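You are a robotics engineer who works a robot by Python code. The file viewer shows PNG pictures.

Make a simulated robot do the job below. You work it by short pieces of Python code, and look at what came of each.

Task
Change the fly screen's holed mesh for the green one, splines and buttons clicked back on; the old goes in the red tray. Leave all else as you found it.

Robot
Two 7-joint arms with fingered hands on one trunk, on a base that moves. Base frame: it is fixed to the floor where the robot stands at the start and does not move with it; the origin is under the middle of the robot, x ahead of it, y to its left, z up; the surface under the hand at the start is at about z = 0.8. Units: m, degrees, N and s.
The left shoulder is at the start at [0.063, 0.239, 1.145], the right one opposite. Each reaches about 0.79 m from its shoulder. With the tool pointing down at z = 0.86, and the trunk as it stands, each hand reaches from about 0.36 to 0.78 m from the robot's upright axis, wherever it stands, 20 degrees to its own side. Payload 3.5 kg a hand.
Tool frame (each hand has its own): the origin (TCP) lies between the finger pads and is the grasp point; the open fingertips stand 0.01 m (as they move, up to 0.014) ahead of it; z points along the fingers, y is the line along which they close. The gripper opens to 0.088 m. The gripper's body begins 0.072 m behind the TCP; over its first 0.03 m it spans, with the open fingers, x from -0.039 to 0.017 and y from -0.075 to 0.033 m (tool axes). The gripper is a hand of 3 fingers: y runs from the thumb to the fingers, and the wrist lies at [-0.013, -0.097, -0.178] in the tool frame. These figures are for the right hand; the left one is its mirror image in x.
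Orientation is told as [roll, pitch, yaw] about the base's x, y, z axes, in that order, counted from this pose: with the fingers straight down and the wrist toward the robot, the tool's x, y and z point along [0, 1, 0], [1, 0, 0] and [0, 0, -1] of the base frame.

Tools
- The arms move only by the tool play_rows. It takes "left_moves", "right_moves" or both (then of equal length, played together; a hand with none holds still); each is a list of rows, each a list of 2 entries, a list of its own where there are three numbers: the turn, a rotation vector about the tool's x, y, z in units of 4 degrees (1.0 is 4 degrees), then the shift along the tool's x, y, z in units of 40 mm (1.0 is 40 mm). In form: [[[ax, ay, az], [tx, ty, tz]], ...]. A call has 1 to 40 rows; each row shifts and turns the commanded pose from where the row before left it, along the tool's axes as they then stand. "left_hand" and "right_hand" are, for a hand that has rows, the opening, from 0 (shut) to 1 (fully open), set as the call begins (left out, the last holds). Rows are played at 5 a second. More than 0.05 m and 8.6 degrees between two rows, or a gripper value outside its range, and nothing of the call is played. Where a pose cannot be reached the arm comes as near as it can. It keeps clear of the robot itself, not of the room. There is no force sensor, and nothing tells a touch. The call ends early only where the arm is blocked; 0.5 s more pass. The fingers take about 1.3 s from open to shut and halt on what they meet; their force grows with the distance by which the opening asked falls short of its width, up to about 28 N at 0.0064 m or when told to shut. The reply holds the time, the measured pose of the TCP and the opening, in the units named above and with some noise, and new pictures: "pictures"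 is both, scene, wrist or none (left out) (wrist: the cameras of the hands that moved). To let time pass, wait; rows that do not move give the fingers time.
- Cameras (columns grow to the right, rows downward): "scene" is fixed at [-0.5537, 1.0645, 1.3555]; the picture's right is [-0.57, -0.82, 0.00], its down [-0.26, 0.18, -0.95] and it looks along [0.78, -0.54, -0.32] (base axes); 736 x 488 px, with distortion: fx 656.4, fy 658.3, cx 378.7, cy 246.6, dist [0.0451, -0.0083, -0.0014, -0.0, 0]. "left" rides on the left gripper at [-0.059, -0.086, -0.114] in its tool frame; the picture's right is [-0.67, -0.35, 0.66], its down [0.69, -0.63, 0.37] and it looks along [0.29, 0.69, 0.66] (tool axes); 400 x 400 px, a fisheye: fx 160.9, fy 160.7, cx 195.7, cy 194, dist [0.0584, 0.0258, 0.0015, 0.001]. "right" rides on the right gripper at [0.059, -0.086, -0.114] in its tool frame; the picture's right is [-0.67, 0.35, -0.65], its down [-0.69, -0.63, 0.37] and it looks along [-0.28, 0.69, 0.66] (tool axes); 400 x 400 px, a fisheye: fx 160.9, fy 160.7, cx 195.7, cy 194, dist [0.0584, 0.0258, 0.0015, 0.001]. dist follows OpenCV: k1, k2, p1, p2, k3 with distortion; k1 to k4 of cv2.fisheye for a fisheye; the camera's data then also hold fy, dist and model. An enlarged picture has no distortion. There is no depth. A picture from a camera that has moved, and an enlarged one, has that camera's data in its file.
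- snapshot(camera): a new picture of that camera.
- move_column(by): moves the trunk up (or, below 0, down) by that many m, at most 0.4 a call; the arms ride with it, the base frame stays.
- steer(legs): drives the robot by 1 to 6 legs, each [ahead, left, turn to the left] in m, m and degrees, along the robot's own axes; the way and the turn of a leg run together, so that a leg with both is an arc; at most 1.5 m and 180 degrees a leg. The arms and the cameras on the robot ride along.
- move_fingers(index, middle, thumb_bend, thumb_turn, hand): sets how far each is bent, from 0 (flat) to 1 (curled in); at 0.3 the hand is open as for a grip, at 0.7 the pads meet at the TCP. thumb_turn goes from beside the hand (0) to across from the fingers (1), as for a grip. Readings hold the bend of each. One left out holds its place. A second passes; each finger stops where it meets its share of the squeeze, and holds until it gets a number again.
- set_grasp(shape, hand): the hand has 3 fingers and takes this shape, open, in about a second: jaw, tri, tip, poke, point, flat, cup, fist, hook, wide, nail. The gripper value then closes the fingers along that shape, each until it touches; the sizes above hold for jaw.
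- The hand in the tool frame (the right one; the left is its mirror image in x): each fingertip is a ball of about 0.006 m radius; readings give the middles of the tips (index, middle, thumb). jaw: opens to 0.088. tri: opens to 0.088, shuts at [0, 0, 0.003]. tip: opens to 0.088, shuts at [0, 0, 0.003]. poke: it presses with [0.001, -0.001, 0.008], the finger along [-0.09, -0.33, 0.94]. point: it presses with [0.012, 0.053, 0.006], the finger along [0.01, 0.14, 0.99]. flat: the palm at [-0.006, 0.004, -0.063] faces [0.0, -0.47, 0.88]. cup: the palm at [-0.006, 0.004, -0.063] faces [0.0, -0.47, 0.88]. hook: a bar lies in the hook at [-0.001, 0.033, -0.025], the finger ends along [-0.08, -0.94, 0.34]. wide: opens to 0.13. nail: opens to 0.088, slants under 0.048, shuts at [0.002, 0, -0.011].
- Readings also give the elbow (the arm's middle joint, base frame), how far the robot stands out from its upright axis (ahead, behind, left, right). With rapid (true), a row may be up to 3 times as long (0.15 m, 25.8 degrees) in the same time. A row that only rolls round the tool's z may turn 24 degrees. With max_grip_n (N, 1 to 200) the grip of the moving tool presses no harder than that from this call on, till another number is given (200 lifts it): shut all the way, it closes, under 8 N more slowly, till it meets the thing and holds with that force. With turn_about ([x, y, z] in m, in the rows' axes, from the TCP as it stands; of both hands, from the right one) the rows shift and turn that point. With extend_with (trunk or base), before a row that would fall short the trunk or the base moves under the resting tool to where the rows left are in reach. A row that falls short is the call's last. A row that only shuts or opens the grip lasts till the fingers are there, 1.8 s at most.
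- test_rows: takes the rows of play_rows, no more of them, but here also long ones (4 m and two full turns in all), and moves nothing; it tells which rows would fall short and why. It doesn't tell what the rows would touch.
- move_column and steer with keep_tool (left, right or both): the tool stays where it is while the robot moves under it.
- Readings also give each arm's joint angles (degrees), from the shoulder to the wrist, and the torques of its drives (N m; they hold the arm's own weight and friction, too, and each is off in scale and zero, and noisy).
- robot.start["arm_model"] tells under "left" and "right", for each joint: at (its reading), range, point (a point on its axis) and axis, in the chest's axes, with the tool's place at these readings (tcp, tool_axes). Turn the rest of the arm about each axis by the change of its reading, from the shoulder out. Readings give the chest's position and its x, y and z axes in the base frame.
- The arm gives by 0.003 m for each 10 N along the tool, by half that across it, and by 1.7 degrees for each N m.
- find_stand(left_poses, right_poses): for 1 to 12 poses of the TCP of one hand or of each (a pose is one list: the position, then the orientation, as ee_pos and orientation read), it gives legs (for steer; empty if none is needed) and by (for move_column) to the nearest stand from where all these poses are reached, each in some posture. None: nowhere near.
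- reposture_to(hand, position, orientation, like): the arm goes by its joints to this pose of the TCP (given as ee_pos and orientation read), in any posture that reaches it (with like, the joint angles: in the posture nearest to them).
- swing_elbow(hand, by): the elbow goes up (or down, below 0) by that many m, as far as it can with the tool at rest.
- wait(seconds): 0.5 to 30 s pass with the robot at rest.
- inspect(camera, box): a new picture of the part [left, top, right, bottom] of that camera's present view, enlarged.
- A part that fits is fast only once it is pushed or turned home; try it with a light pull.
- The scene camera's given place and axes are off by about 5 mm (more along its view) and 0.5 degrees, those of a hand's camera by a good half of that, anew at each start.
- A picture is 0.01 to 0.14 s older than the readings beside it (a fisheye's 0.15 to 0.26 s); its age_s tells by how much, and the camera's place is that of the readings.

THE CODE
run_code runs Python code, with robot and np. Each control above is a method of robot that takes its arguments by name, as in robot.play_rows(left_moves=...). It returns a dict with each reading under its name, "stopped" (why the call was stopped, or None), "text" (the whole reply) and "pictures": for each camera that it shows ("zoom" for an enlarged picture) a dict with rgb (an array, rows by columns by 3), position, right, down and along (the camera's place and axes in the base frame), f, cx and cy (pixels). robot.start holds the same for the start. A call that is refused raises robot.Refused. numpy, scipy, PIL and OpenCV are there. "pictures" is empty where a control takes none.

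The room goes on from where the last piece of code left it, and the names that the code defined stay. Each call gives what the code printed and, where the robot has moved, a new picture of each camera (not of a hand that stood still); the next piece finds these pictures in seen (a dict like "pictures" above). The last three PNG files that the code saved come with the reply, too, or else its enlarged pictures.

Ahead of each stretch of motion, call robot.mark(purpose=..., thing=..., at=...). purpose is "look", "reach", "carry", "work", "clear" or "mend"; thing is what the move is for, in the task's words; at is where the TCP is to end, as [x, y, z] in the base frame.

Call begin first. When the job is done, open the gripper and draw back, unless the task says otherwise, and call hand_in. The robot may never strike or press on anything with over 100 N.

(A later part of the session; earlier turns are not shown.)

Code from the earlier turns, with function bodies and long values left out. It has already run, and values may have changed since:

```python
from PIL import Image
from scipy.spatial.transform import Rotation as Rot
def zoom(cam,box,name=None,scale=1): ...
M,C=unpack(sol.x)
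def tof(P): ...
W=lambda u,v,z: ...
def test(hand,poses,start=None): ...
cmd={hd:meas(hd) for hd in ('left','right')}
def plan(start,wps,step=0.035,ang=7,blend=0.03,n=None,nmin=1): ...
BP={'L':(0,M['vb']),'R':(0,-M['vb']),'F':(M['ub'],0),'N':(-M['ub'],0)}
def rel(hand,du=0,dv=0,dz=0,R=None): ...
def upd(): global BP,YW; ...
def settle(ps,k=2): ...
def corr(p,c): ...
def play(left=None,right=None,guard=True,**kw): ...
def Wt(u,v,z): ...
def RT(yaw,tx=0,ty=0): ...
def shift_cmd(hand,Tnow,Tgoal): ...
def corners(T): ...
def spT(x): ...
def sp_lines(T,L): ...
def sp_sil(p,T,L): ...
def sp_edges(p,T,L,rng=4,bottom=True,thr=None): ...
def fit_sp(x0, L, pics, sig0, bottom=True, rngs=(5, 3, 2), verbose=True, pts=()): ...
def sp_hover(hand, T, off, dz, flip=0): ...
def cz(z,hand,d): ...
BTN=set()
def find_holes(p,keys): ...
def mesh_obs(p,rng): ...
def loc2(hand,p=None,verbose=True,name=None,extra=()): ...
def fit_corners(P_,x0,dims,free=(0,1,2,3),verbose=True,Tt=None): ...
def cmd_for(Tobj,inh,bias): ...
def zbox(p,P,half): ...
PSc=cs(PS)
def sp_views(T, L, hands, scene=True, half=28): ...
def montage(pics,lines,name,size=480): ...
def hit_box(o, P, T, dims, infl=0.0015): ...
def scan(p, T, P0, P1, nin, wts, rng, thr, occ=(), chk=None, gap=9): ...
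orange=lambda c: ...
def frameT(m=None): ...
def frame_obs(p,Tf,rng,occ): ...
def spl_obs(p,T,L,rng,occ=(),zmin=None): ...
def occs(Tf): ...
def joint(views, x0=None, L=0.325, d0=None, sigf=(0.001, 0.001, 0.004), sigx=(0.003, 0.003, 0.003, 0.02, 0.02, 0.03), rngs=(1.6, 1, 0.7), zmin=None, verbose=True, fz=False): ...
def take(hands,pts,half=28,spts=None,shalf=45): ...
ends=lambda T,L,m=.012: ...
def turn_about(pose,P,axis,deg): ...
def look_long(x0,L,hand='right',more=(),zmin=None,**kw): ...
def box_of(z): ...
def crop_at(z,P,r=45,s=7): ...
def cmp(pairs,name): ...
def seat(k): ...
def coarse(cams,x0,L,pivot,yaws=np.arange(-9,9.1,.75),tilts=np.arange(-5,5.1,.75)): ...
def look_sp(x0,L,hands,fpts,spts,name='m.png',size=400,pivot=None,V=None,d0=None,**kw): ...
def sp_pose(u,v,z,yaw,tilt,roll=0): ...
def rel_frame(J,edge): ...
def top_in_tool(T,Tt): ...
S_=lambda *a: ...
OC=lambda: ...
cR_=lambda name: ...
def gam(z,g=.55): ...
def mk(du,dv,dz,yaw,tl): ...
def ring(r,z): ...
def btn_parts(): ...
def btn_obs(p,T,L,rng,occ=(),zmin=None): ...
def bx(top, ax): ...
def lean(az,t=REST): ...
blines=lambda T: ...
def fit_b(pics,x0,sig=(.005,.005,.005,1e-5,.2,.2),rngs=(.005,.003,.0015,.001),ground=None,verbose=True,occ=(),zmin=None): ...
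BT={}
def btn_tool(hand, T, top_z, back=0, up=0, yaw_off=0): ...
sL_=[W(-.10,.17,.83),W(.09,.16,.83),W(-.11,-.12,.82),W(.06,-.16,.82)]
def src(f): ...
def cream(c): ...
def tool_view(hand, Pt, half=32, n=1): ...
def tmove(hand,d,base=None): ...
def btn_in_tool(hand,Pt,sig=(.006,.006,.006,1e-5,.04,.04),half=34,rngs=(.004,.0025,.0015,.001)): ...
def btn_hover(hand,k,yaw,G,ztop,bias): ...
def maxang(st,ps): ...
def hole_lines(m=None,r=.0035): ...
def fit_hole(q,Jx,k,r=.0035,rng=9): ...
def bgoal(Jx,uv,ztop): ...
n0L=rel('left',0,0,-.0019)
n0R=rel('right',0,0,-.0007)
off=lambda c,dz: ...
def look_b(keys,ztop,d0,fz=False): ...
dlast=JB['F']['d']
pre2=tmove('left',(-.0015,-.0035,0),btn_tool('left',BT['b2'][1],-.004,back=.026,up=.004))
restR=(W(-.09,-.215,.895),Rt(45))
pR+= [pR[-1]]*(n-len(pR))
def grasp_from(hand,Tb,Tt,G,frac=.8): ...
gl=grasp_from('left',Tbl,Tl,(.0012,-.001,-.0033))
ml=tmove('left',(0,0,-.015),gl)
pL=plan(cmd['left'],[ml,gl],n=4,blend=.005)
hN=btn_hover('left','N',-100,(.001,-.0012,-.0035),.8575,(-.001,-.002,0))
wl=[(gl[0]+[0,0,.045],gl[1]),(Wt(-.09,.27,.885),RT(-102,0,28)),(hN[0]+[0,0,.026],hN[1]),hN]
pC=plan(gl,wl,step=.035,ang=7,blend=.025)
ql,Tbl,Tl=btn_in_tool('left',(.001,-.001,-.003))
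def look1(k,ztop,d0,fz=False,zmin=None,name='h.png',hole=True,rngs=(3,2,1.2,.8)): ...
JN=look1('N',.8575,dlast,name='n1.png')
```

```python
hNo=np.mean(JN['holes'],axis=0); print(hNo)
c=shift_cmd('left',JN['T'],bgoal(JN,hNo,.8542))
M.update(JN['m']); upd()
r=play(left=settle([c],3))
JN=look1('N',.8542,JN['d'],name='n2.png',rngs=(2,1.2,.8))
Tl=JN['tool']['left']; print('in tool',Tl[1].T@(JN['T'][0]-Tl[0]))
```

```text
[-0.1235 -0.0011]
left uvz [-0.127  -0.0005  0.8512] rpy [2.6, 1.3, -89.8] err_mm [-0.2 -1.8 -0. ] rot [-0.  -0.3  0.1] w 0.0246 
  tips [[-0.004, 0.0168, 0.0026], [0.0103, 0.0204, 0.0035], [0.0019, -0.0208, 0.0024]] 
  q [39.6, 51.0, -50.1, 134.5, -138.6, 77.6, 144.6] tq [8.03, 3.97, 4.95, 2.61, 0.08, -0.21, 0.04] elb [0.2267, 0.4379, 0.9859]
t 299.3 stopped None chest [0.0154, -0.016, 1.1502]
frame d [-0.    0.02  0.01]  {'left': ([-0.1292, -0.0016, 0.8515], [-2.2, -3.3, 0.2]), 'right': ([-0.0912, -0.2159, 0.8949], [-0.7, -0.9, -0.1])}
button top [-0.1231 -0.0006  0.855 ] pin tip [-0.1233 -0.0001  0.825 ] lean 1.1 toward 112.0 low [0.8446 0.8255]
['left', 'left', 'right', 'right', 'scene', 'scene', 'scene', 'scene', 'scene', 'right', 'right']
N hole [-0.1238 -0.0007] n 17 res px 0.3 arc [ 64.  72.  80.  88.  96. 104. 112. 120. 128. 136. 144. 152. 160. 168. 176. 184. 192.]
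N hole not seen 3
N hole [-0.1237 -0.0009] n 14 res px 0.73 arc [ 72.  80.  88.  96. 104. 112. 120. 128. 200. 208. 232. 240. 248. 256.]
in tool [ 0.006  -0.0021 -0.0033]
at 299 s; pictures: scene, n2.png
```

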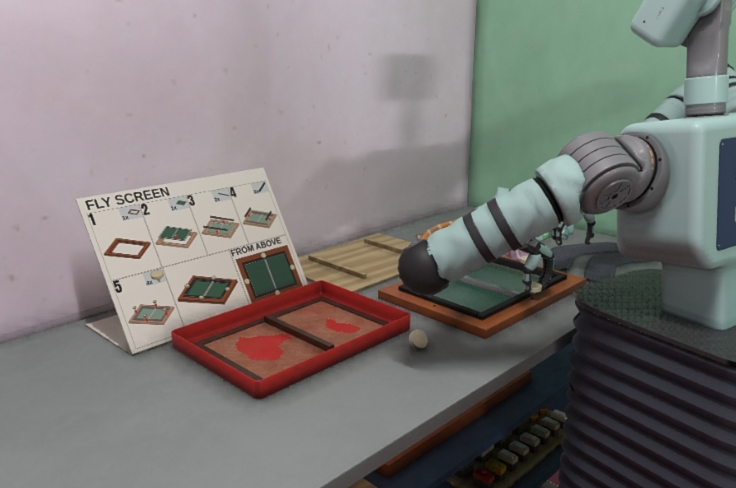

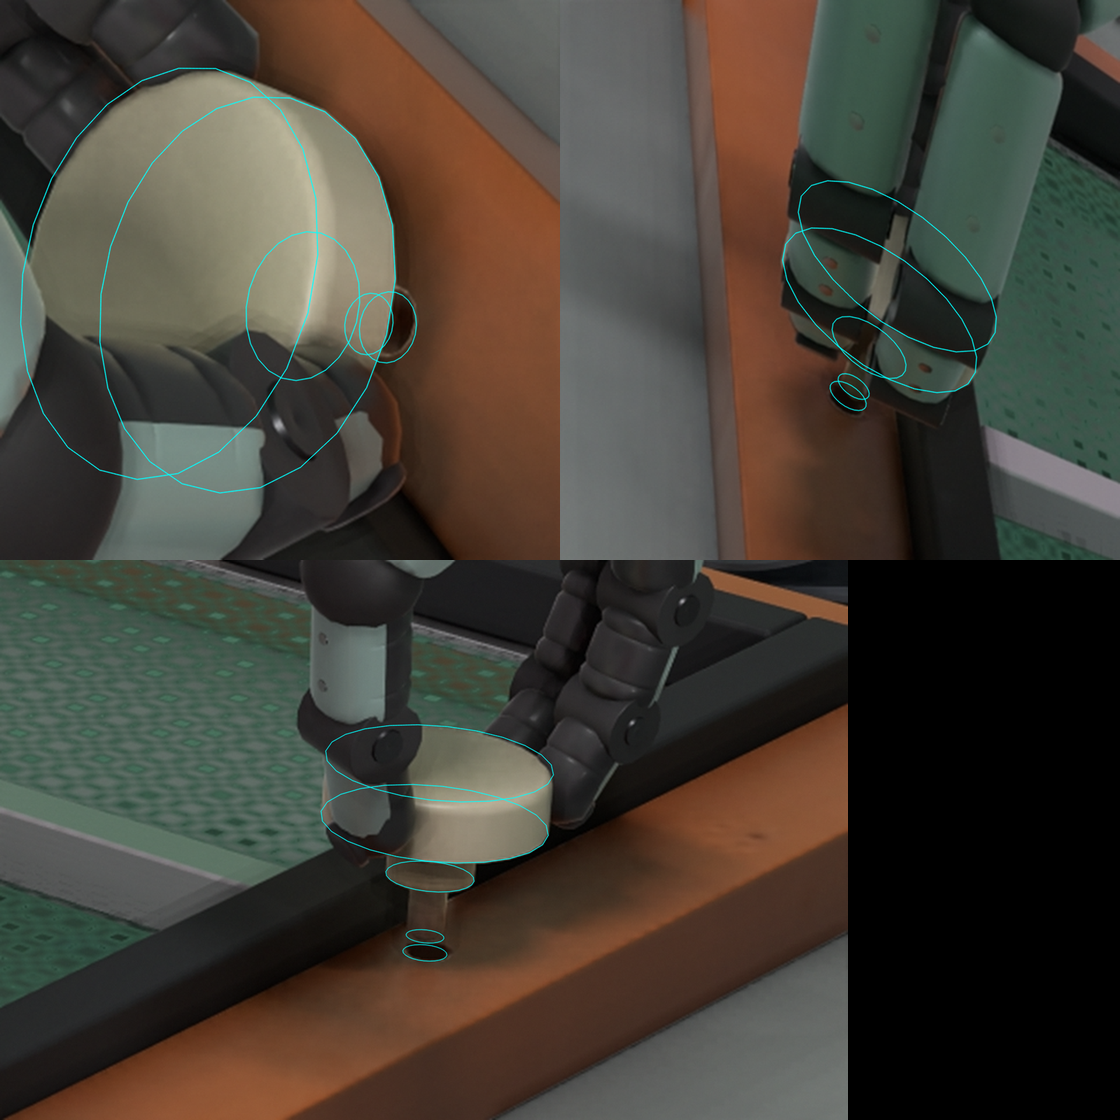

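```python
pL=[rel('left',-.0004,-.0005,-z) for z in (.002,.0045,.008,.0113)]
r=play(left=settle(pL,1))
JN=look1('N',.8437,JN['d'],name='n3.png',rngs=(2.5,1.2,.8),hole=False,zmin=.8225)
```

```text
left uvz [-0.1274  0.0004  0.8399] rpy [2.6, 1.3, -89.8] err_mm [-0.5 -0.5 -0. ] rot [-0.  -0.3  0.1] w 0.0246 
  tips [[-0.004, 0.0168, 0.0026], [0.0091, 0.0188, 0.0031], [0.0015, -0.0212, 0.0019]] 
  q [38.5, 50.5, -50.9, 133.3, -139.4, 76.4, 143.8] tq [7.91, 3.91, 5.02, 3.07, 0.01, -0.21, 0.09] elb [0.2209, 0.4381, 0.98]
t 300.4 stopped None chest [0.0153, -0.0159, 1.1502]
frame d [-0.03  0.04  0.  ]  {'left': ([-0.1294, -0.0012, 0.8409], [-2.3, -2.4, 1.0]), 'right': ([-0.0909, -0.2154, 0.895], [-0.5, -0.3, 0.0])}
button top [-0.1237 -0.0003  0.844 ] pin tip [-0.1235  0.0003  0.8141] lean 1.3 toward 76.1 low [0.8336 0.8145]
['left', 'left', 'right', 'right', 'scene', 'scene', 'scene', 'scene', 'scene', 'right', 'right']
at 300 s; pictures: scene, left, n3.png
```

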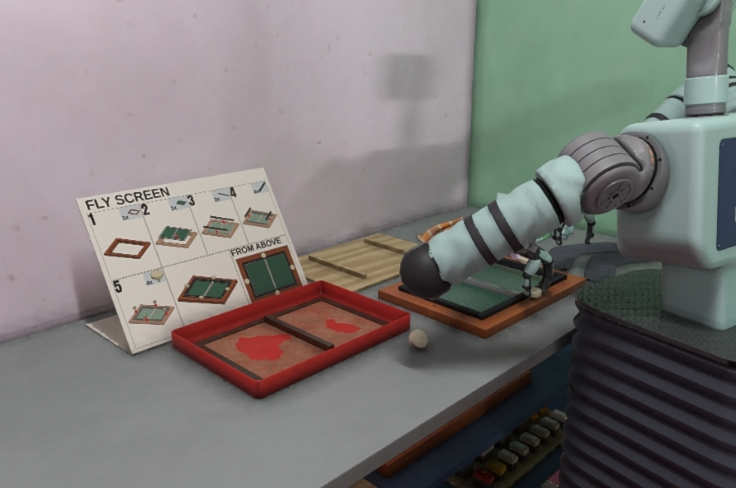

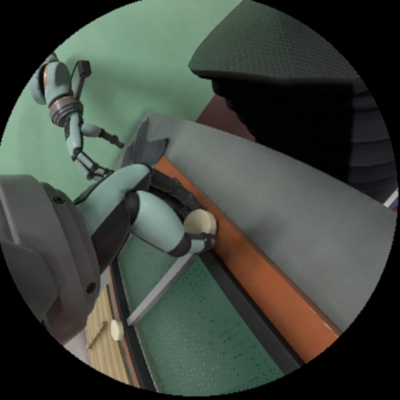

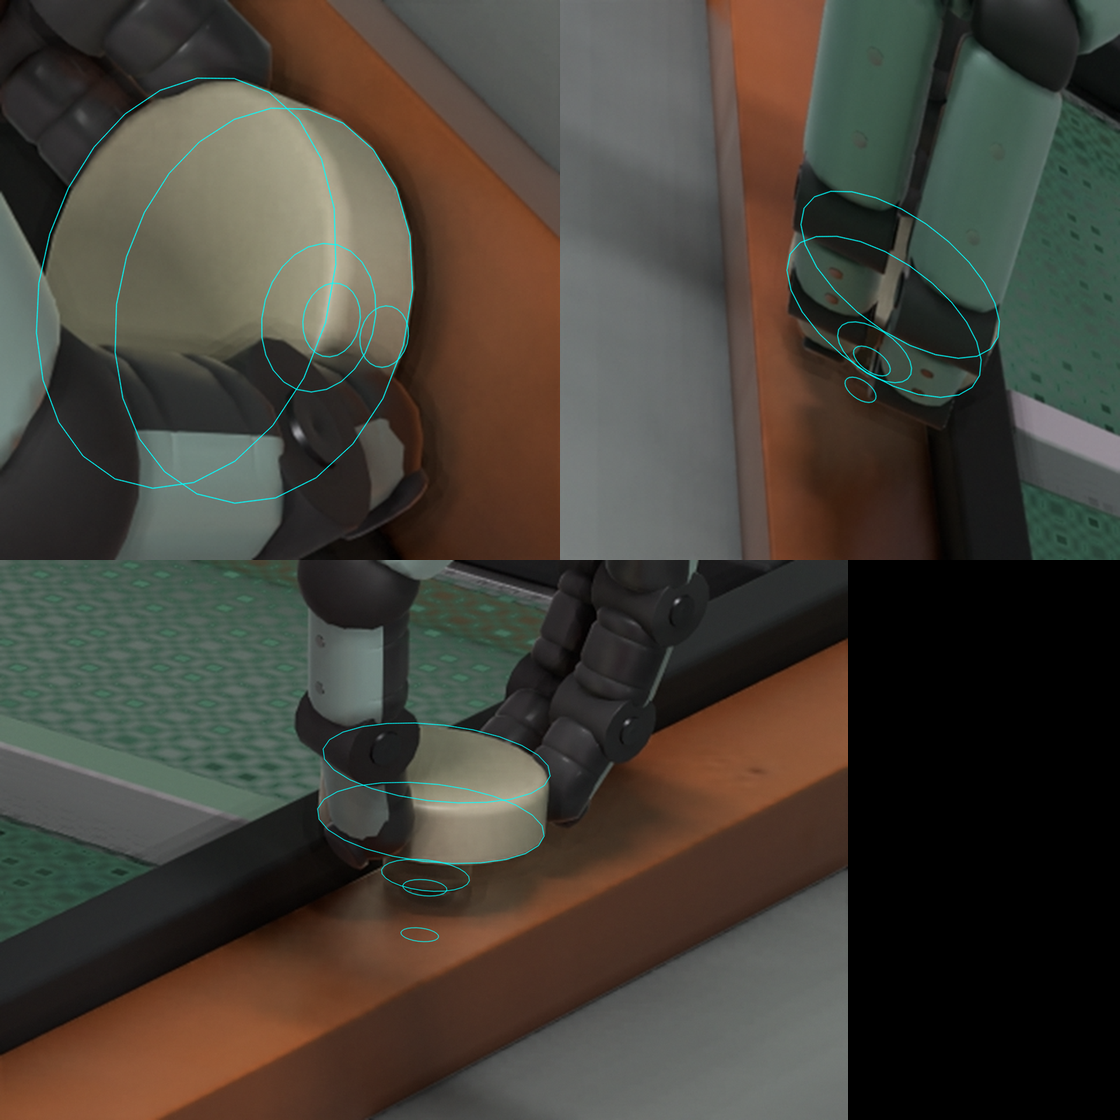

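```python
n0=rel('left',0,0,-.0015)
robot.mark(purpose='work',thing='button',at=[float(x) for x in off(n0,-.008)[0]])
r=play(left=settle([off(n0,-z) for z in (.001,.0045,.008)],2))
JN=look1('N',.8423,JN['d'],name='n4.png',rngs=(2.5,1.2,.8),hole=False,zmin=.8225)
Zp=zoom('scene',zbox(PSc,W(*BP['N'],.826),24))
```

```text
left uvz [-0.1279 -0.0007  0.8371] rpy [2.5, 1.4, -90.0] err_mm [-0.8 -1.7  6.7] rot [ 0.1 -0.2 -0.1] w 0.0249 
  tips [[-0.004, 0.0168, 0.0026], [0.0094, 0.0179, 0.003], [0.0004, -0.0208, 0.0019]] 
  q [38.3, 50.3, -51.3, 132.6, -139.5, 76.1, 143.3] tq [3.74, 6.26, 0.94, -0.13, -0.11, 0.95, 0.02] elb [0.2195, 0.4363, 0.9811]
t 301.5 stopped None chest [0.0142, -0.0153, 1.1503]
frame d [-0.05  0.04  0.01]  {'left': ([-0.1293, -0.0022, 0.8375], [-2.0, -3.4, 7.0]), 'right': ([-0.0918, -0.2155, 0.8948], [-1.4, -0.6, -0.2])}
button top [-0.1238 -0.0008  0.8426] pin tip [-0.1239  0.0003  0.8126] lean 2.0 toward 94.4 low [0.8319 0.813 ]
['left', 'left', 'right', 'right', 'scene', 'scene', 'scene', 'scene', 'scene', 'right', 'right']
at 302 s; pictures: scene, left, n4.png
```

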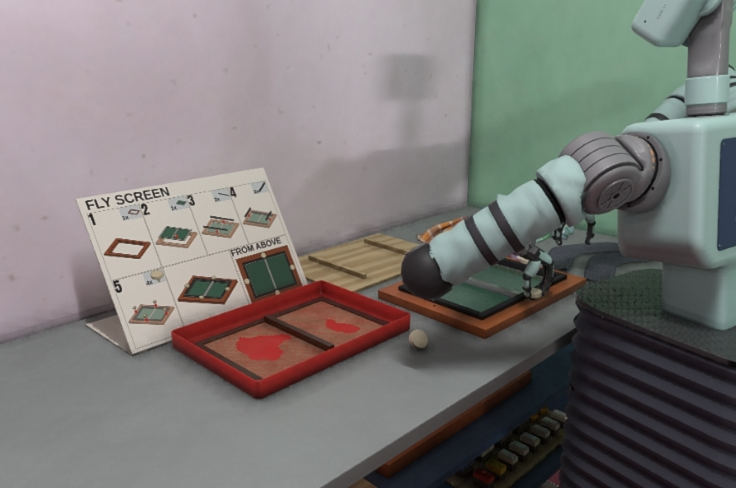

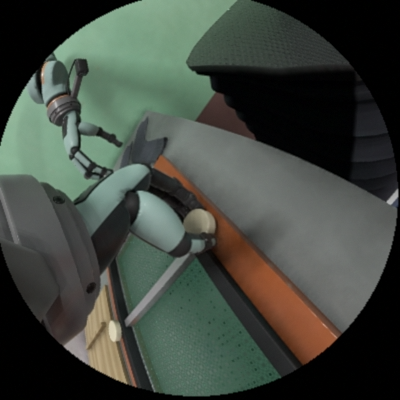

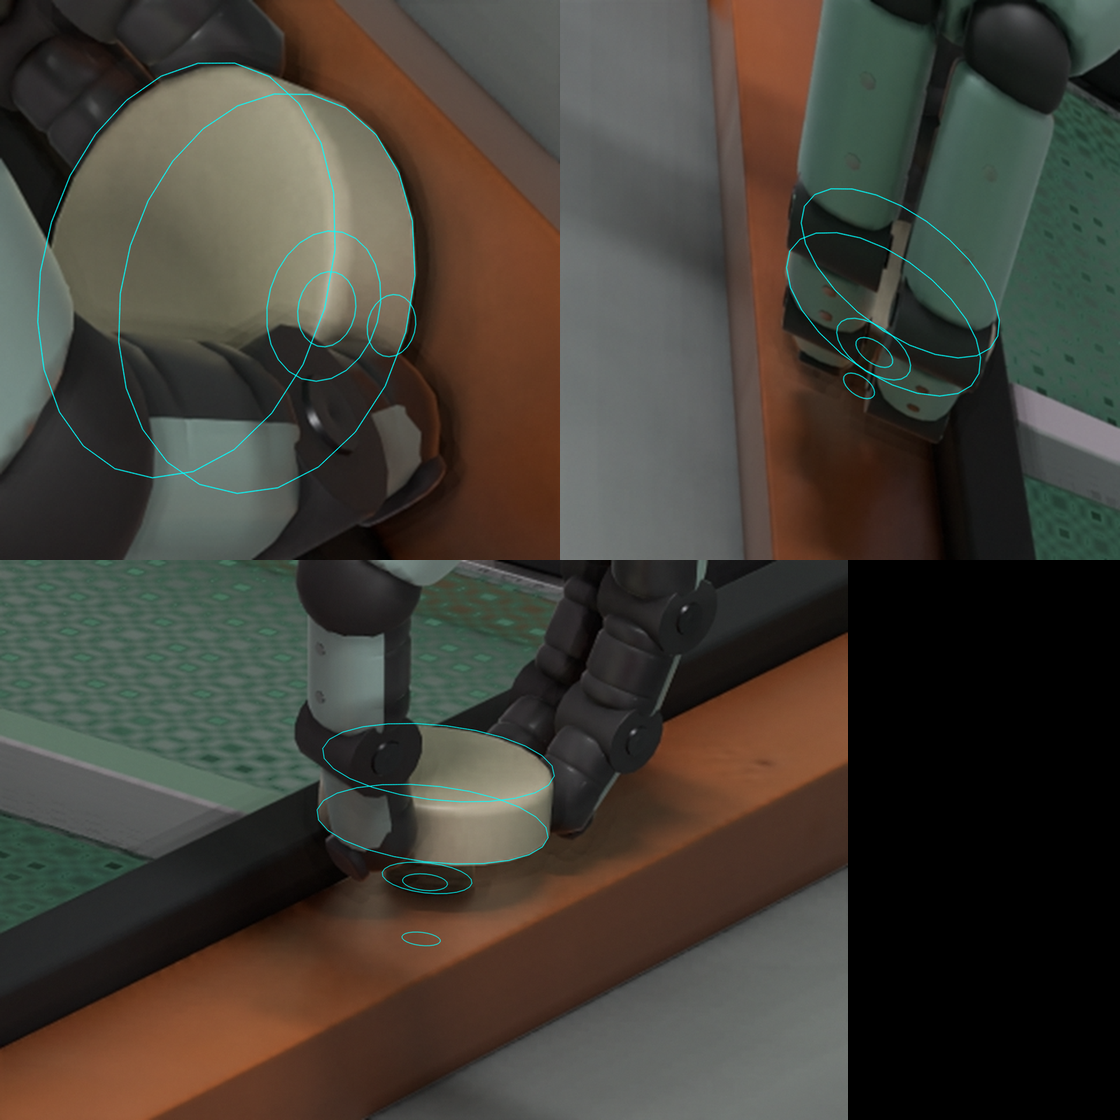

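```python
robot.mark(purpose='work',thing='button',at=[float(x) for x in off(n0,.0036)[0]])
r=play(left=settle([off(n0,z) for z in (-.004,0,.002,.0036)],2))
JN=look1('N',.844,JN['d'],name='n5.png',rngs=(2.5,1.2,.8),hole=False,zmin=.8225,fz=True)
Zq=zoom('scene',zbox(PSc,W(*BP['N'],.826),24))
Image.fromarray(np.hstack([gam(Zp['rgb']) if callable(gam) else Zp['rgb'],gam(Zq['rgb']) if callable(gam) else Zq['rgb']])).save('n6.png')
```

```text
left uvz [-0.1281  0.      0.8396] rpy [2.1, 1.6, -89.8] err_mm [-1.1 -1.  -2.4] rot [0.3 0.2 0.1] w 0.0242 
  tips [[-0.004, 0.0168, 0.0026], [0.0095, 0.0207, 0.0035], [0.0004, -0.0208, 0.0019]] 
  q [38.7, 50.5, -50.8, 133.2, -139.1, 76.9, 143.5] tq [9.72, 3.33, 6.31, 3.71, 0.12, -0.44, 0.12] elb [0.2195, 0.437, 0.9798]
t 302.9 stopped None chest [0.0166, -0.0158, 1.1501]
frame d [-0.11  0.69 -0.2 ] ('lift', array([ 0.89, -0.05,  0.29])) {'left': ([-0.1288, -0.002, 0.8409], [-1.7, -2.0, -1.2]), 'right': ([-0.0898, -0.2156, 0.8951], [-0.4, 0.4, 0.1])}
button top [-0.1237 -0.0006  0.8441] pin tip [-0.124   0.0005  0.8141] lean 2.2 toward 106.6 low [0.8333 0.8145]
    N top in the (lifted) frame [-0.1238 -0.0007  0.8426]
['left', 'left', 'right', 'right', 'scene', 'scene', 'scene', 'scene', 'scene', 'right', 'right']
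Traceback (most recent call last):
  File "code209", line 5, in <module>
    Image.fromarray(np.hstack([gam(Zp['rgb']) if callable(gam) else Zp['rgb'],gam(Zq['rgb']) if callable(gam) else Zq['rgb']])).save('n6.png')
                               ~~~^^^^^^^^^^^
  File "code158", line 3, in gam
    def gam(z,g=.55): return (255*(z['rgb']/255.)**g).astype(np.uint8)
                                   ~^^^^^^^
IndexError: only integers, slices (`:`), ellipsis (`...`), numpy.newaxis (`None`) and integer or boolean arrays are valid indices
at 303 s; pictures: scene, left, n5.png
```

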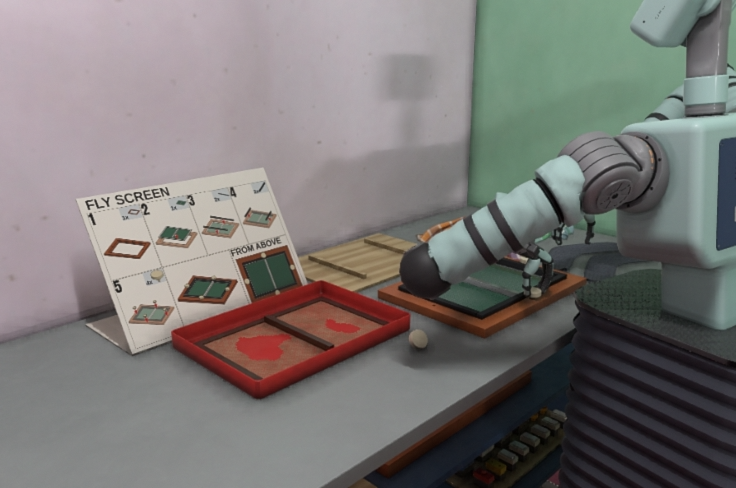

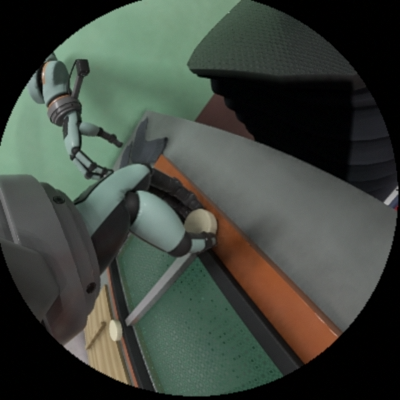

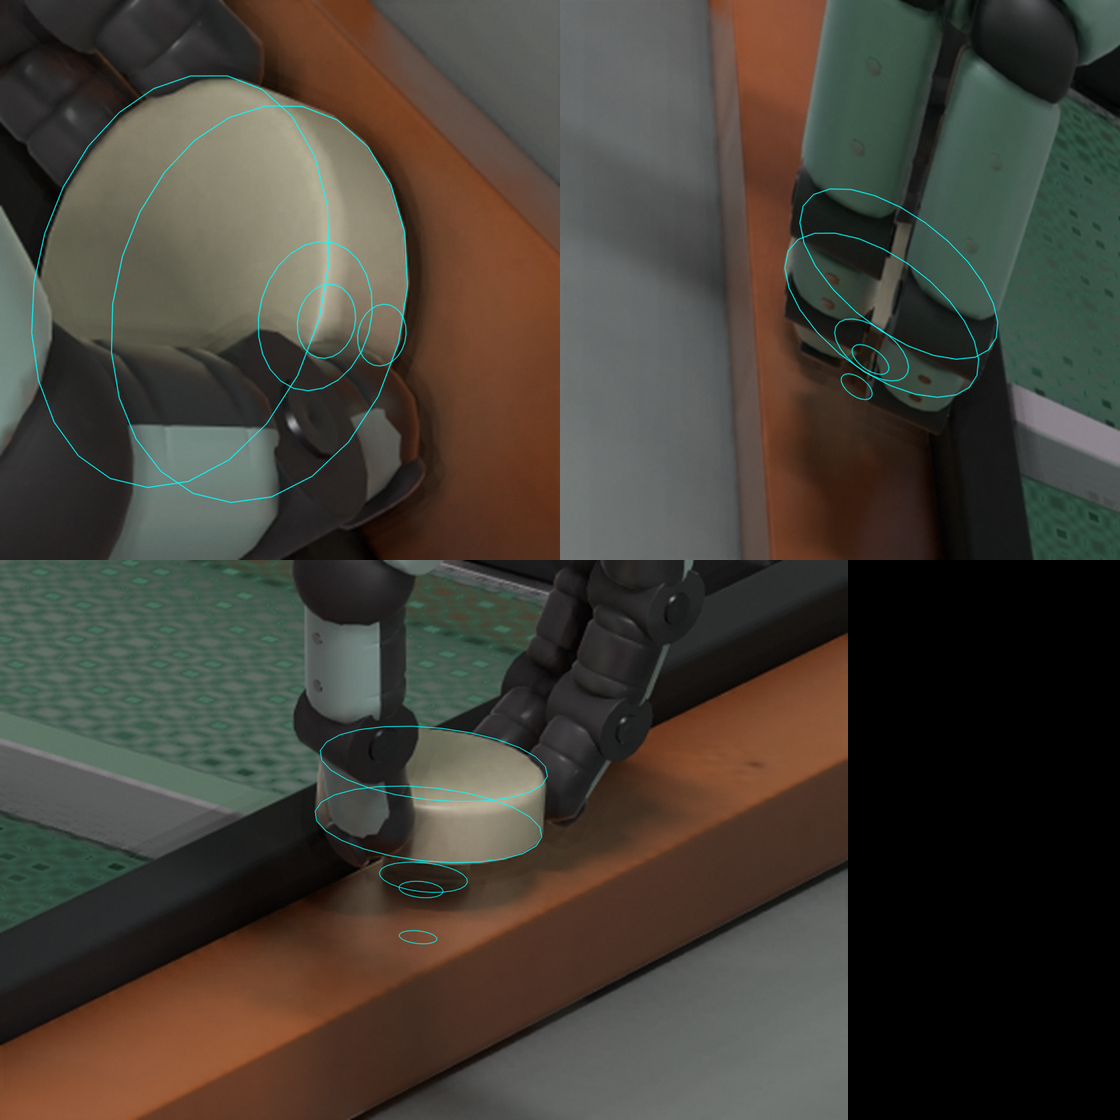

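```python
BTN.add('N')
T1=BT['b1s'][1]
pre1=tmove('left',(-.0025,-.0035,0),btn_tool('left',T1,-.004,back=.026,up=.004))
g1=tmove('left',(-.003,0,.0285),pre1)
wl=[off(n0,.04),(pre1[0]+[0,0,.03],pre1[1]),pre1]
pA=plan(cmd['left'],wl,step=.05,ang=12,blend=.025)
print(test('left',pA+[g1]))
for yaw in (0,-10,-20,-90,-170,-180):
    h=btn_hover('left','L',yaw,(.002,-.0015,-.0033),.8575,(-.001,-.002,0))
    for nm,via in (('direct',[]),('upright first',[(Wt(-.05,.26,.89),RT(-90,0,5))])):
        w=[off(g1,.05)]+via+[off(h,.028),h,off(h,-.02)]
        pC=plan(g1,w,step=.05,ang=14,blend=.025)
        print(yaw,nm,len(pA),len(pC),test('left',pA+[g1]+pC).split('\n')[0])
```

```text
left hand would fall short: row 3, 4, 5, 6, 7, 8 (row 3: joint 4 at its end (1 is at the shoulder); short by 0.021 m and 4.0 degrees; another posture of the arm reaches the last pose; with extend_with the robot looks for a place from which the rows are in reach)
left fingertips at the last pose, as now bent (base frame): [[0.305, 0.359, 0.813], [0.314, 0.357, 0.823], [0.301, 0.397, 0.816]]
0 direct 9 11 left hand would fall short: row 3, 4, 5, 6, 7, 8, 9, 10, 11, 12, 13, 14, 15, 16, 17, 18, 19, 20, 21 (row 3: joint 4 at its end (1 is at the shoulder); short by 0.021 m and 4.0 degrees; another posture of the arm reaches the last pose; with extend_with the robot looks for a place from which the rows are in reach)
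0 upright first 9 13 left hand would fall short: row 3, 4, 5, 6, 7, 8, 9, 10, 11, 12, 13, 20, 21, 22, 23 (row 3: joint 4 at its end (1 is at the shoulder); short by 0.021 m and 4.0 degrees; another posture of the arm reaches the last pose; with extend_with the robot looks for a place from which the rows are in reach)
-10 direct 9 10 left hand would fall short: row 3, 4, 5, 6, 7, 8, 9, 10, 11, 12, 13, 14, 15, 16, 17, 18, 19, 20 (row 3: joint 4 at its end (1 is at the shoulder); short by 0.021 m and 4.0 degrees; another posture of the arm reaches the last pose; with extend_with the robot looks for a place from which the rows are in reach)
-10 upright first 9 12 left hand would fall short: row 3, 4, 5, 6, 7, 8, 9, 10, 11, 12, 13, 20, 21, 22 (row 3: joint 4 at its end (1 is at the shoulder); short by 0.021 m and 4.0 degrees; another posture of the arm reaches the last pose; with extend_with the robot looks for a place from which the rows are in reach)
-20 direct 9 10 left hand would fall short: row 3, 4, 5, 6, 7, 8, 9, 10, 11, 12, 13, 14, 17, 18, 19, 20 (row 3: joint 4 at its end (1 is at the shoulder); short by 0.021 m and 4.0 degrees; another posture of the arm reaches the last pose; with extend_with the robot looks for a place from which the rows are in reach)
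-20 upright first 9 11 left hand would fall short: row 3, 4, 5, 6, 7, 8, 9, 10, 11, 12, 13, 19, 20, 21 (row 3: joint 4 at its end (1 is at the shoulder); short by 0.021 m and 4.0 degrees; another posture of the arm reaches the last pose; with extend_with the robot looks for a place from which the rows are in reach)
-90 direct 9 7 left hand would fall short: row 3, 4, 5, 6, 7, 8, 9, 10, 11, 12, 13 (row 3: joint 4 at its end (1 is at the shoulder); short by 0.021 m and 4.0 degrees; another posture of the arm reaches the last pose; with extend_with the robot looks for a place from which the rows are in reach)
-90 upright first 9 9 left hand would fall short: row 3, 4, 5, 6, 7, 8, 9, 10, 11, 12, 13 (row 3: joint 4 at its end (1 is at the shoulder); short by 0.021 m and 4.0 degrees; another posture of the arm reaches the last pose; with extend_with the robot looks for a place from which the rows are in reach)
-170 direct 9 10 left hand would fall short: row 3, 4, 5, 6, 7, 8, 9, 10, 11, 12, 13 (row 3: joint 4 at its end (1 is at the shoulder); short by 0.021 m and 4.0 degrees; another posture of the arm reaches the last pose; with extend_with the robot looks for a place from which the rows are in reach)
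-170 upright first 9 12 left hand would fall short: row 3, 4, 5, 6, 7, 8, 9, 10, 11, 12, 13 (row 3: joint 4 at its end (1 is at the shoulder); short by 0.021 m and 4.0 degrees; another posture of the arm reaches the last pose; with extend_with the robot looks for a place from which the rows are in reach)
-180 direct 9 11 left hand would fall short: row 3, 4, 5, 6, 7, 8, 9, 10, 11, 12, 13 (row 3: joint 4 at its end (1 is at the shoulder); short by 0.021 m and 4.0 degrees; another posture of the arm reaches the last pose; with extend_with the robot looks for a place from which the rows are in reach)
-180 upright first 9 13 left hand would fall short: row 3, 4, 5, 6, 7, 8, 9, 10, 11, 12, 13 (row 3: joint 4 at its end (1 is at the shoulder); short by 0.021 m and 4.0 degrees; another posture of the arm reaches the last pose; with extend_with the robot looks for a place from which the rows are in reach)
at 303 s; pictures: scene
```

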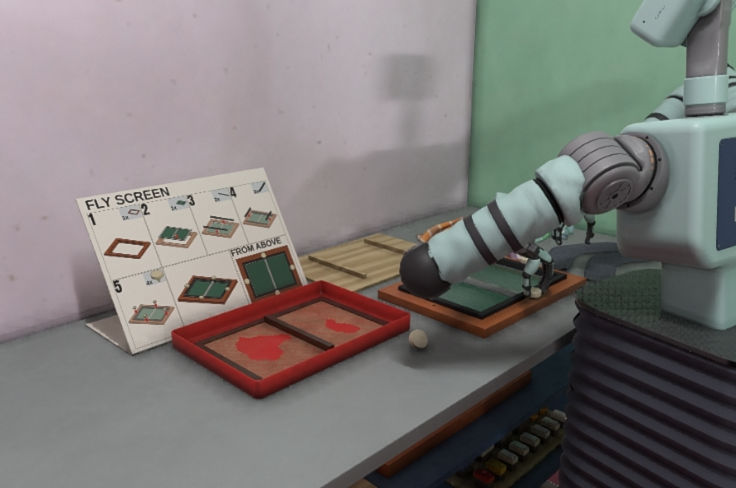

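```python
wl=[off(n0,.04),(Wt(-.09,.17,.882),RT(-102,0,12)),(pre1[0]+[0,0,.03],pre1[1]),pre1]
pA=plan(cmd['left'],wl,step=.05,ang=12,blend=.025)
print(len(pA),test('left',pA+[g1]))
for yaw in (0,-20,-90,-160,-170,-180):
    h=btn_hover('left','L',yaw,(.002,-.0015,-.0033),.8575,(-.001,-.002,0))
    for nm,via in (('direct',[]),('upright first',[(Wt(-.05,.26,.89),RT(-90 if yaw>-100 else -110,0,10))])):
        w=[off(g1,.05)]+via+[off(h,.028),h,off(h,-.02)]
        pC=plan(g1,w,step=.05,ang=14,blend=.025)
        print(yaw,nm,len(pA),len(pC),test('left',pA+[g1]+pC).split('\n')[0])
```

```text
10 every row is in reach
left fingertips at the last pose, as now bent (base frame): [[0.305, 0.359, 0.813], [0.314, 0.357, 0.823], [0.301, 0.397, 0.816]]
0 direct 10 11 left hand would fall short: row 17, 18, 19, 20, 21, 22 (row 17: joint 4, 5 at its end (1 is at the shoulder); short by 0.021 m and 13.0 degrees; another posture of the arm reaches the last pose; with extend_with the robot looks for a place from which the rows are in reach)
0 upright first 10 12 left hand would fall short: row 23 (row 23: joint 1, 2 at its end (1 is at the shoulder); short by 0.022 m and 0.0 degrees; another posture of the arm reaches the last pose; with extend_with the robot looks for a place from which the rows are in reach)
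-20 direct 10 10 left hand would fall short: row 19, 20, 21 (row 19: joint 3, 4, 5 at its end (1 is at the shoulder); short by 0.023 m and 12.0 degrees; another posture of the arm reaches the last pose; with extend_with the robot looks for a place from which the rows are in reach)
-20 upright first 10 11 every row is in reach
-90 direct 10 7 every row is in reach
-90 upright first 10 8 every row is in reach
-160 direct 10 9 every row is in reach
-160 upright first 10 10 every row is in reach
-170 direct 10 10 every row is in reach
-170 upright first 10 11 every row is in reach
-180 direct 10 11 every row is in reach
-180 upright first 10 11 every row is in reach
at 303 s; pictures: scene
```

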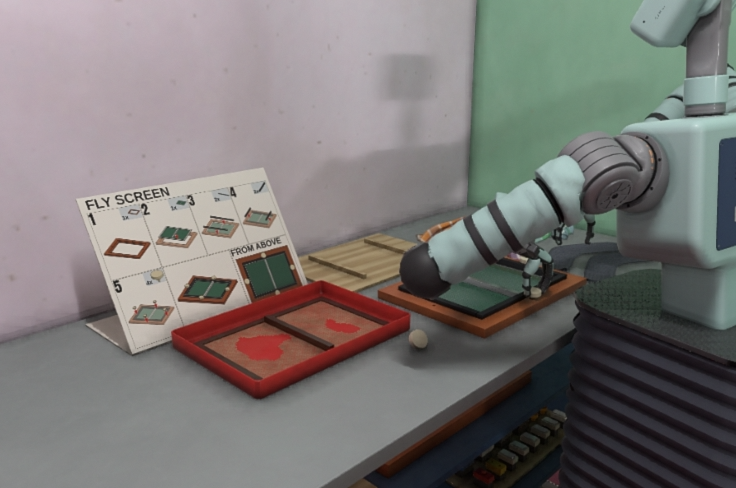

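```python
nn=off(n0,-.0003)
wl=[off(nn,.04),(Wt(-.09,.17,.882),RT(-102,0,12)),(pre1[0]+[0,0,.03],pre1[1]),pre1]
pA=plan(nn,wl,step=.035,ang=7,blend=.025)
t=test('left',[nn]+pA); print(t); assert t.startswith('every')
robot.mark(purpose='clear',thing='button',at=[float(x) for x in off(nn,.04)[0]])
r=play(left=[nn],quiet=True)
r=play(left=[nn]*2,lg=.6,quiet=True)
robot.mark(purpose='reach',thing='button',at=[float(x) for x in pre1[0]])
r=play(left=settle(pA,2))
ql,Tbl,Tl=btn_in_tool('left',(-.002,-.001,.025),sig=(.008,.008,.008,1e-5,.06,.06),rngs=(.006,.004,.0025,.0015,.001))
montage([(ql,0)],blines(Tbl),'b.png',size=600)
```

```text
every row is in reach
left fingertips at the last pose, as now bent (base frame): [[0.285, 0.356, 0.833], [0.294, 0.354, 0.842], [0.281, 0.394, 0.836]]
left uvz [-0.0994  0.312   0.8358] rpy [52.2, 0.4, -81.8] err_mm [ 0.4 -0.6 -1.1] rot [ 0.4  0.3 -0.1] w 0.052 
  tips [[-0.0049, 0.0323, 0.0036], [0.0089, 0.0321, 0.0044], [-0.0007, -0.0325, 0.0025]] 
  q [-46.6, 52.4, 17.4, 126.5, -73.9, 34.0, 33.2] tq [-3.7, 6.19, 4.91, 3.19, 0.16, -0.09, 0.07] elb [-0.1358, 0.4675, 1.0523]
t 308.2 stopped None chest [0.0129, -0.0142, 1.1508]
top T [-0.081   0.3128  0.8204] lean 51.9 toward -3.1 low [0.8001 0.8001] [(70, np.float64(0.05))]
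left button top in tool [-0.002  -0.0006  0.0237] axis [-0.0071  0.0201  0.9997]
at 308 s; pictures: scene, left, b.png
```

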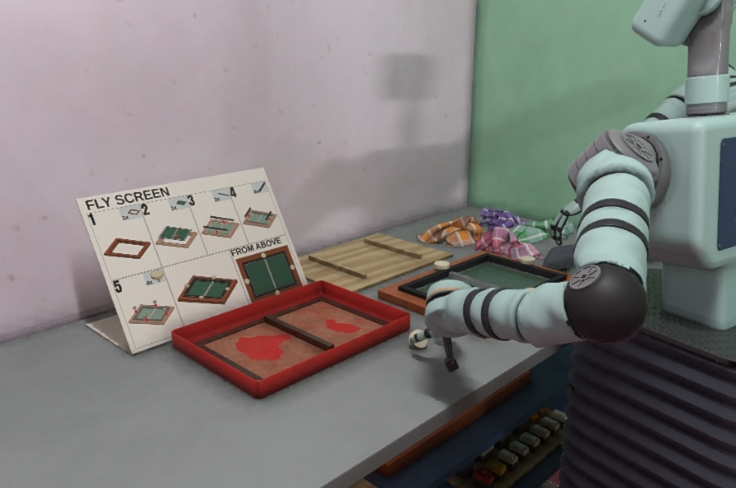

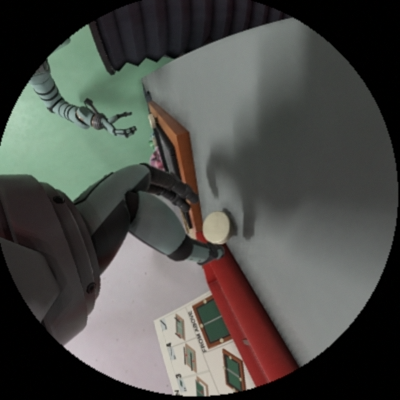

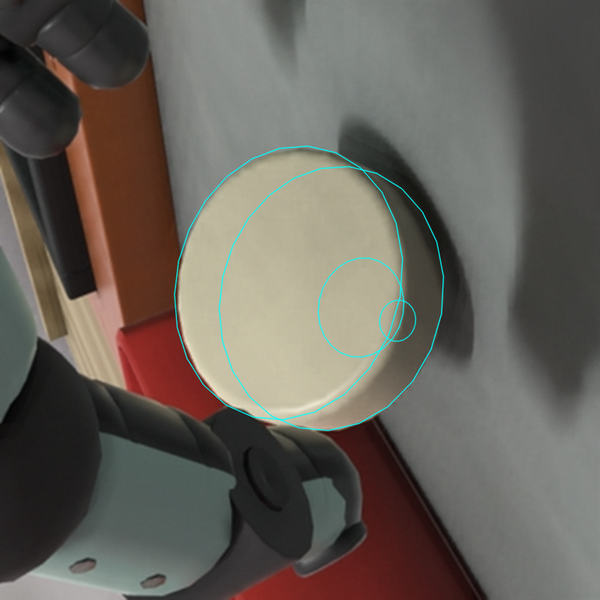

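```python
gl=grasp_from('left',Tbl,Tl,(.0005,-.001,-.0033))
ml=tmove('left',(0,0,-.015),gl)
pL=plan(cmd['left'],[ml,gl],n=4,blend=.005)
robot.mark(purpose='reach',thing='button',at=[float(x) for x in gl[0]])
r=play(left=settle(pL,1))
ql,Tbl,Tl=btn_in_tool('left',(.001,-.001,-.003))
montage([(ql,0)],blines(Tbl),'b.png',size=600)
hL=btn_hover('left','L',-178,(.003,-.0018,-.0033),.8585,(-.001,-.002,0))
wl=[off(gl,.05),(Wt(-.045,.25,.885),RT(-120,0,18)),off(hL,.027),hL]
pC=plan(gl,wl,step=.035,ang=7.5,blend=.025)
print(len(pC),maxang(gl,pC),test('left',pC+[off(hL,-.02)]))
for a in pC: print(tof(a[0]),np.degrees(np.arccos(-a[1][2,2])).round(1))
```

```text
left uvz [-0.0807  0.3106  0.8195] rpy [52.3, -0.4, -82.3] err_mm [-0.6 -1.1  1. ] rot [ 0.2 -0.2  0.1] w 0.052 
  tips [[-0.0049, 0.0323, 0.0036], [0.0089, 0.0321, 0.0044], [-0.0007, -0.0325, 0.0025]] 
  q [-40.8, 52.8, 13.5, 121.8, -73.8, 34.6, 32.1] tq [-2.53, 5.99, 5.27, 3.04, 0.22, 0.02, -0.01] elb [-0.1162, 0.4711, 1.036]
t 309.8 stopped None chest [0.013, -0.0141, 1.1508]
top T [-0.0807  0.3131  0.8217] lean 51.8 toward -4.1 low [0.8014 0.8012] [(64, np.float64(0.05))]
left button top in tool [ 0.0004 -0.001  -0.0019] axis [-0.0093  0.0166  0.9998]
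17 7.292985562037297 every row is in reach
left fingertips at the last pose, as now bent (base frame): [[0.369, 0.256, 0.831], [0.372, 0.242, 0.83], [0.434, 0.264, 0.832]]
[-0.0799  0.3116  0.8321] 52.1
[-0.0782  0.3084  0.8598] 50.4
[-0.0725  0.2979  0.8711] 44.7
[-0.0668  0.2874  0.8748] 39.0
[-0.0611  0.2769  0.8776] 33.3
[-0.0554  0.2663  0.8803] 27.6
[-0.0496  0.2558  0.8824] 22.6
[-0.0436  0.2457  0.8837] 18.5
[-0.0378  0.2362  0.8842] 15.3
[-0.0323  0.2273  0.8842] 12.8
[-0.0268  0.2188  0.8838] 10.7
[-0.0213  0.2103  0.8835] 8.5
[-0.0159  0.2018  0.8831] 6.3
[-0.0104  0.1932  0.8825] 4.1
[-0.0049  0.1847  0.8799] 1.8
[-0.0006  0.1779  0.8688] 0.0
[-0.0006  0.1779  0.8552] 0.0
at 310 s; pictures: scene, left, b.png
```

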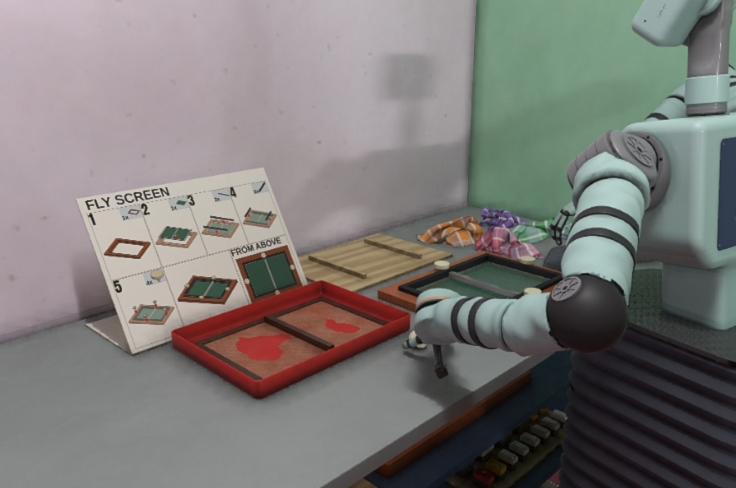

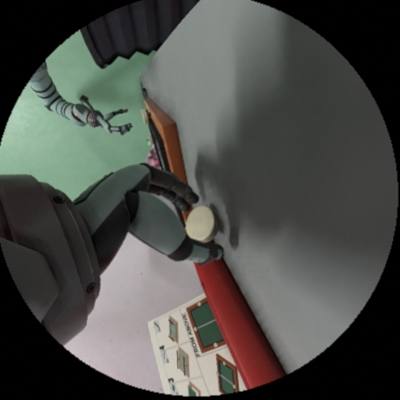

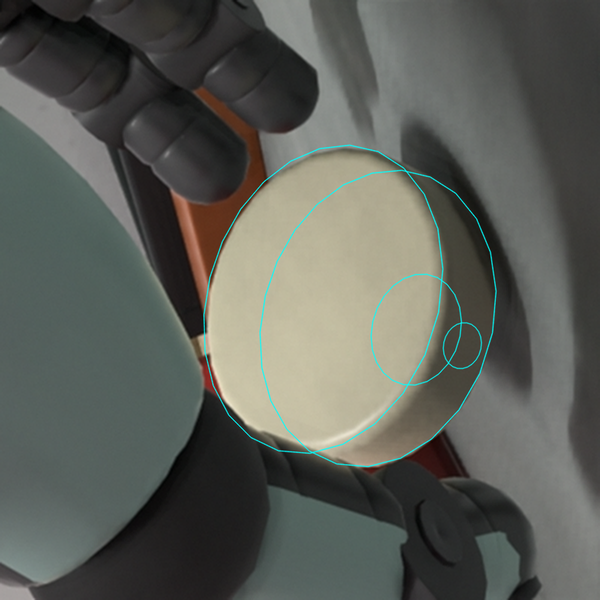

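```python
robot.mark(purpose='carry',thing='button',at=[float(x) for x in hL[0]])
g2=tmove('left',(0,0,.001))
r=play(left=[g2]*5,lg=0,max_grip_n=22)
ql,Tbl,Tl=btn_in_tool('left',(.001,-.001,-.003))
b=Tl[1].T@(Tbl[0]-Tl[0])
assert abs(b[0])<.006 and abs(b[1])<.005 and -.006<b[2]<0
r=play(left=settle(pC,3))
JL=look1('L',.8585,JN['d'],name='l1.png')
Tl=JL['tool']['left']; print('in tool',Tl[1].T@(JL['T'][0]-Tl[0]))
```

```text
left uvz [-0.0804  0.3106  0.8174] rpy [52.2, -0.4, -82.3] err_mm [-1.  -1.2 -0.5] rot [ 0.2 -0.1  0.1] w 0.0286 
  tips [[-0.0045, 0.0195, 0.0028], [0.0096, 0.0187, 0.0028], [0.0002, -0.022, 0.0013]] 
  q [-40.6, 52.7, 13.3, 121.5, -73.7, 34.7, 31.9] tq [-2.21, 6.39, 4.8, 2.82, 0.22, -0.1, 0.06] elb [-0.1141, 0.472, 1.0331]
t 311.2 stopped None chest [0.013, -0.0141, 1.1508]
top T [-0.0798  0.3152  0.8204] lean 52.1 toward -3.2 low [0.8001 0.8001] [(42, np.float64(0.08))]
left button top in tool [ 0.0015 -0.0029 -0.0026] axis [-0.0015  0.0055  1.    ]
left uvz [0.0005 0.1762 0.8547] rpy [0.0, -0.2, -167.7] err_mm [ 1.4 -1.5 -0.5] rot [-0.   0.2  0.2] w 0.0257 
  tips [[-0.0048, 0.018, 0.0028], [0.0096, 0.0187, 0.0028], [0.0003, -0.0214, 0.002]] 
  q [64.4, 62.7, -66.8, 93.2, -111.5, 121.9, 12.9] tq [11.87, 6.75, 6.14, 0.92, 0.24, 0.27, 0.12] elb [0.2743, 0.4515, 1.0956]
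t 316.4 stopped None chest [0.0158, -0.0143, 1.1524]
frame d [ 0.1   0.55 -0.15]  {'left': ([-0.0034, 0.1755, 0.8566], [-1.8, -2.2, 1.4]), 'right': ([-0.0907, -0.2168, 0.8948], [-0.6, -1.0, -0.2])}
button top [-0.0014  0.1721  0.8581] pin tip [-0.0019  0.1723  0.8281] lean 1.0 toward 165.7 low [0.8477 0.8286]
['left', 'left', 'right', 'right', 'scene', 'scene', 'scene', 'scene', 'scene', 'right', 'right']
L hole [0.0009 0.1727] n 27 res px 0.98 arc [  0.   8.  16.  24.  32.  40.  48.  56.  64.  72.  80.  88.  96. 104. 112. 120. 128. 136. 144. 152. 160. 312. 320. 328. 336. 344. 352.]
L hole [0.0059 0.1762] n 5 res px 0.33 arc [  0.   8.  16.  24. 352.]
L hole [0.0005 0.1731] n 45 res px 0.47 arc [  0.   8.  16.  24.  32.  40.  48.  56.  64.  72.  80.  88.  96. 104. 112. 120. 128. 136. 144. 152. 160. 168. 176. 184. 192. 200. 208. 216. 224.
 232. 240. 248. 256. 264. 272. 280. 288. 296. 304. 312. 320. 328. 336. 344. 352.]
in tool [ 0.0034 -0.0018 -0.0015]
at 316 s; pictures: scene, left, l1.png
```

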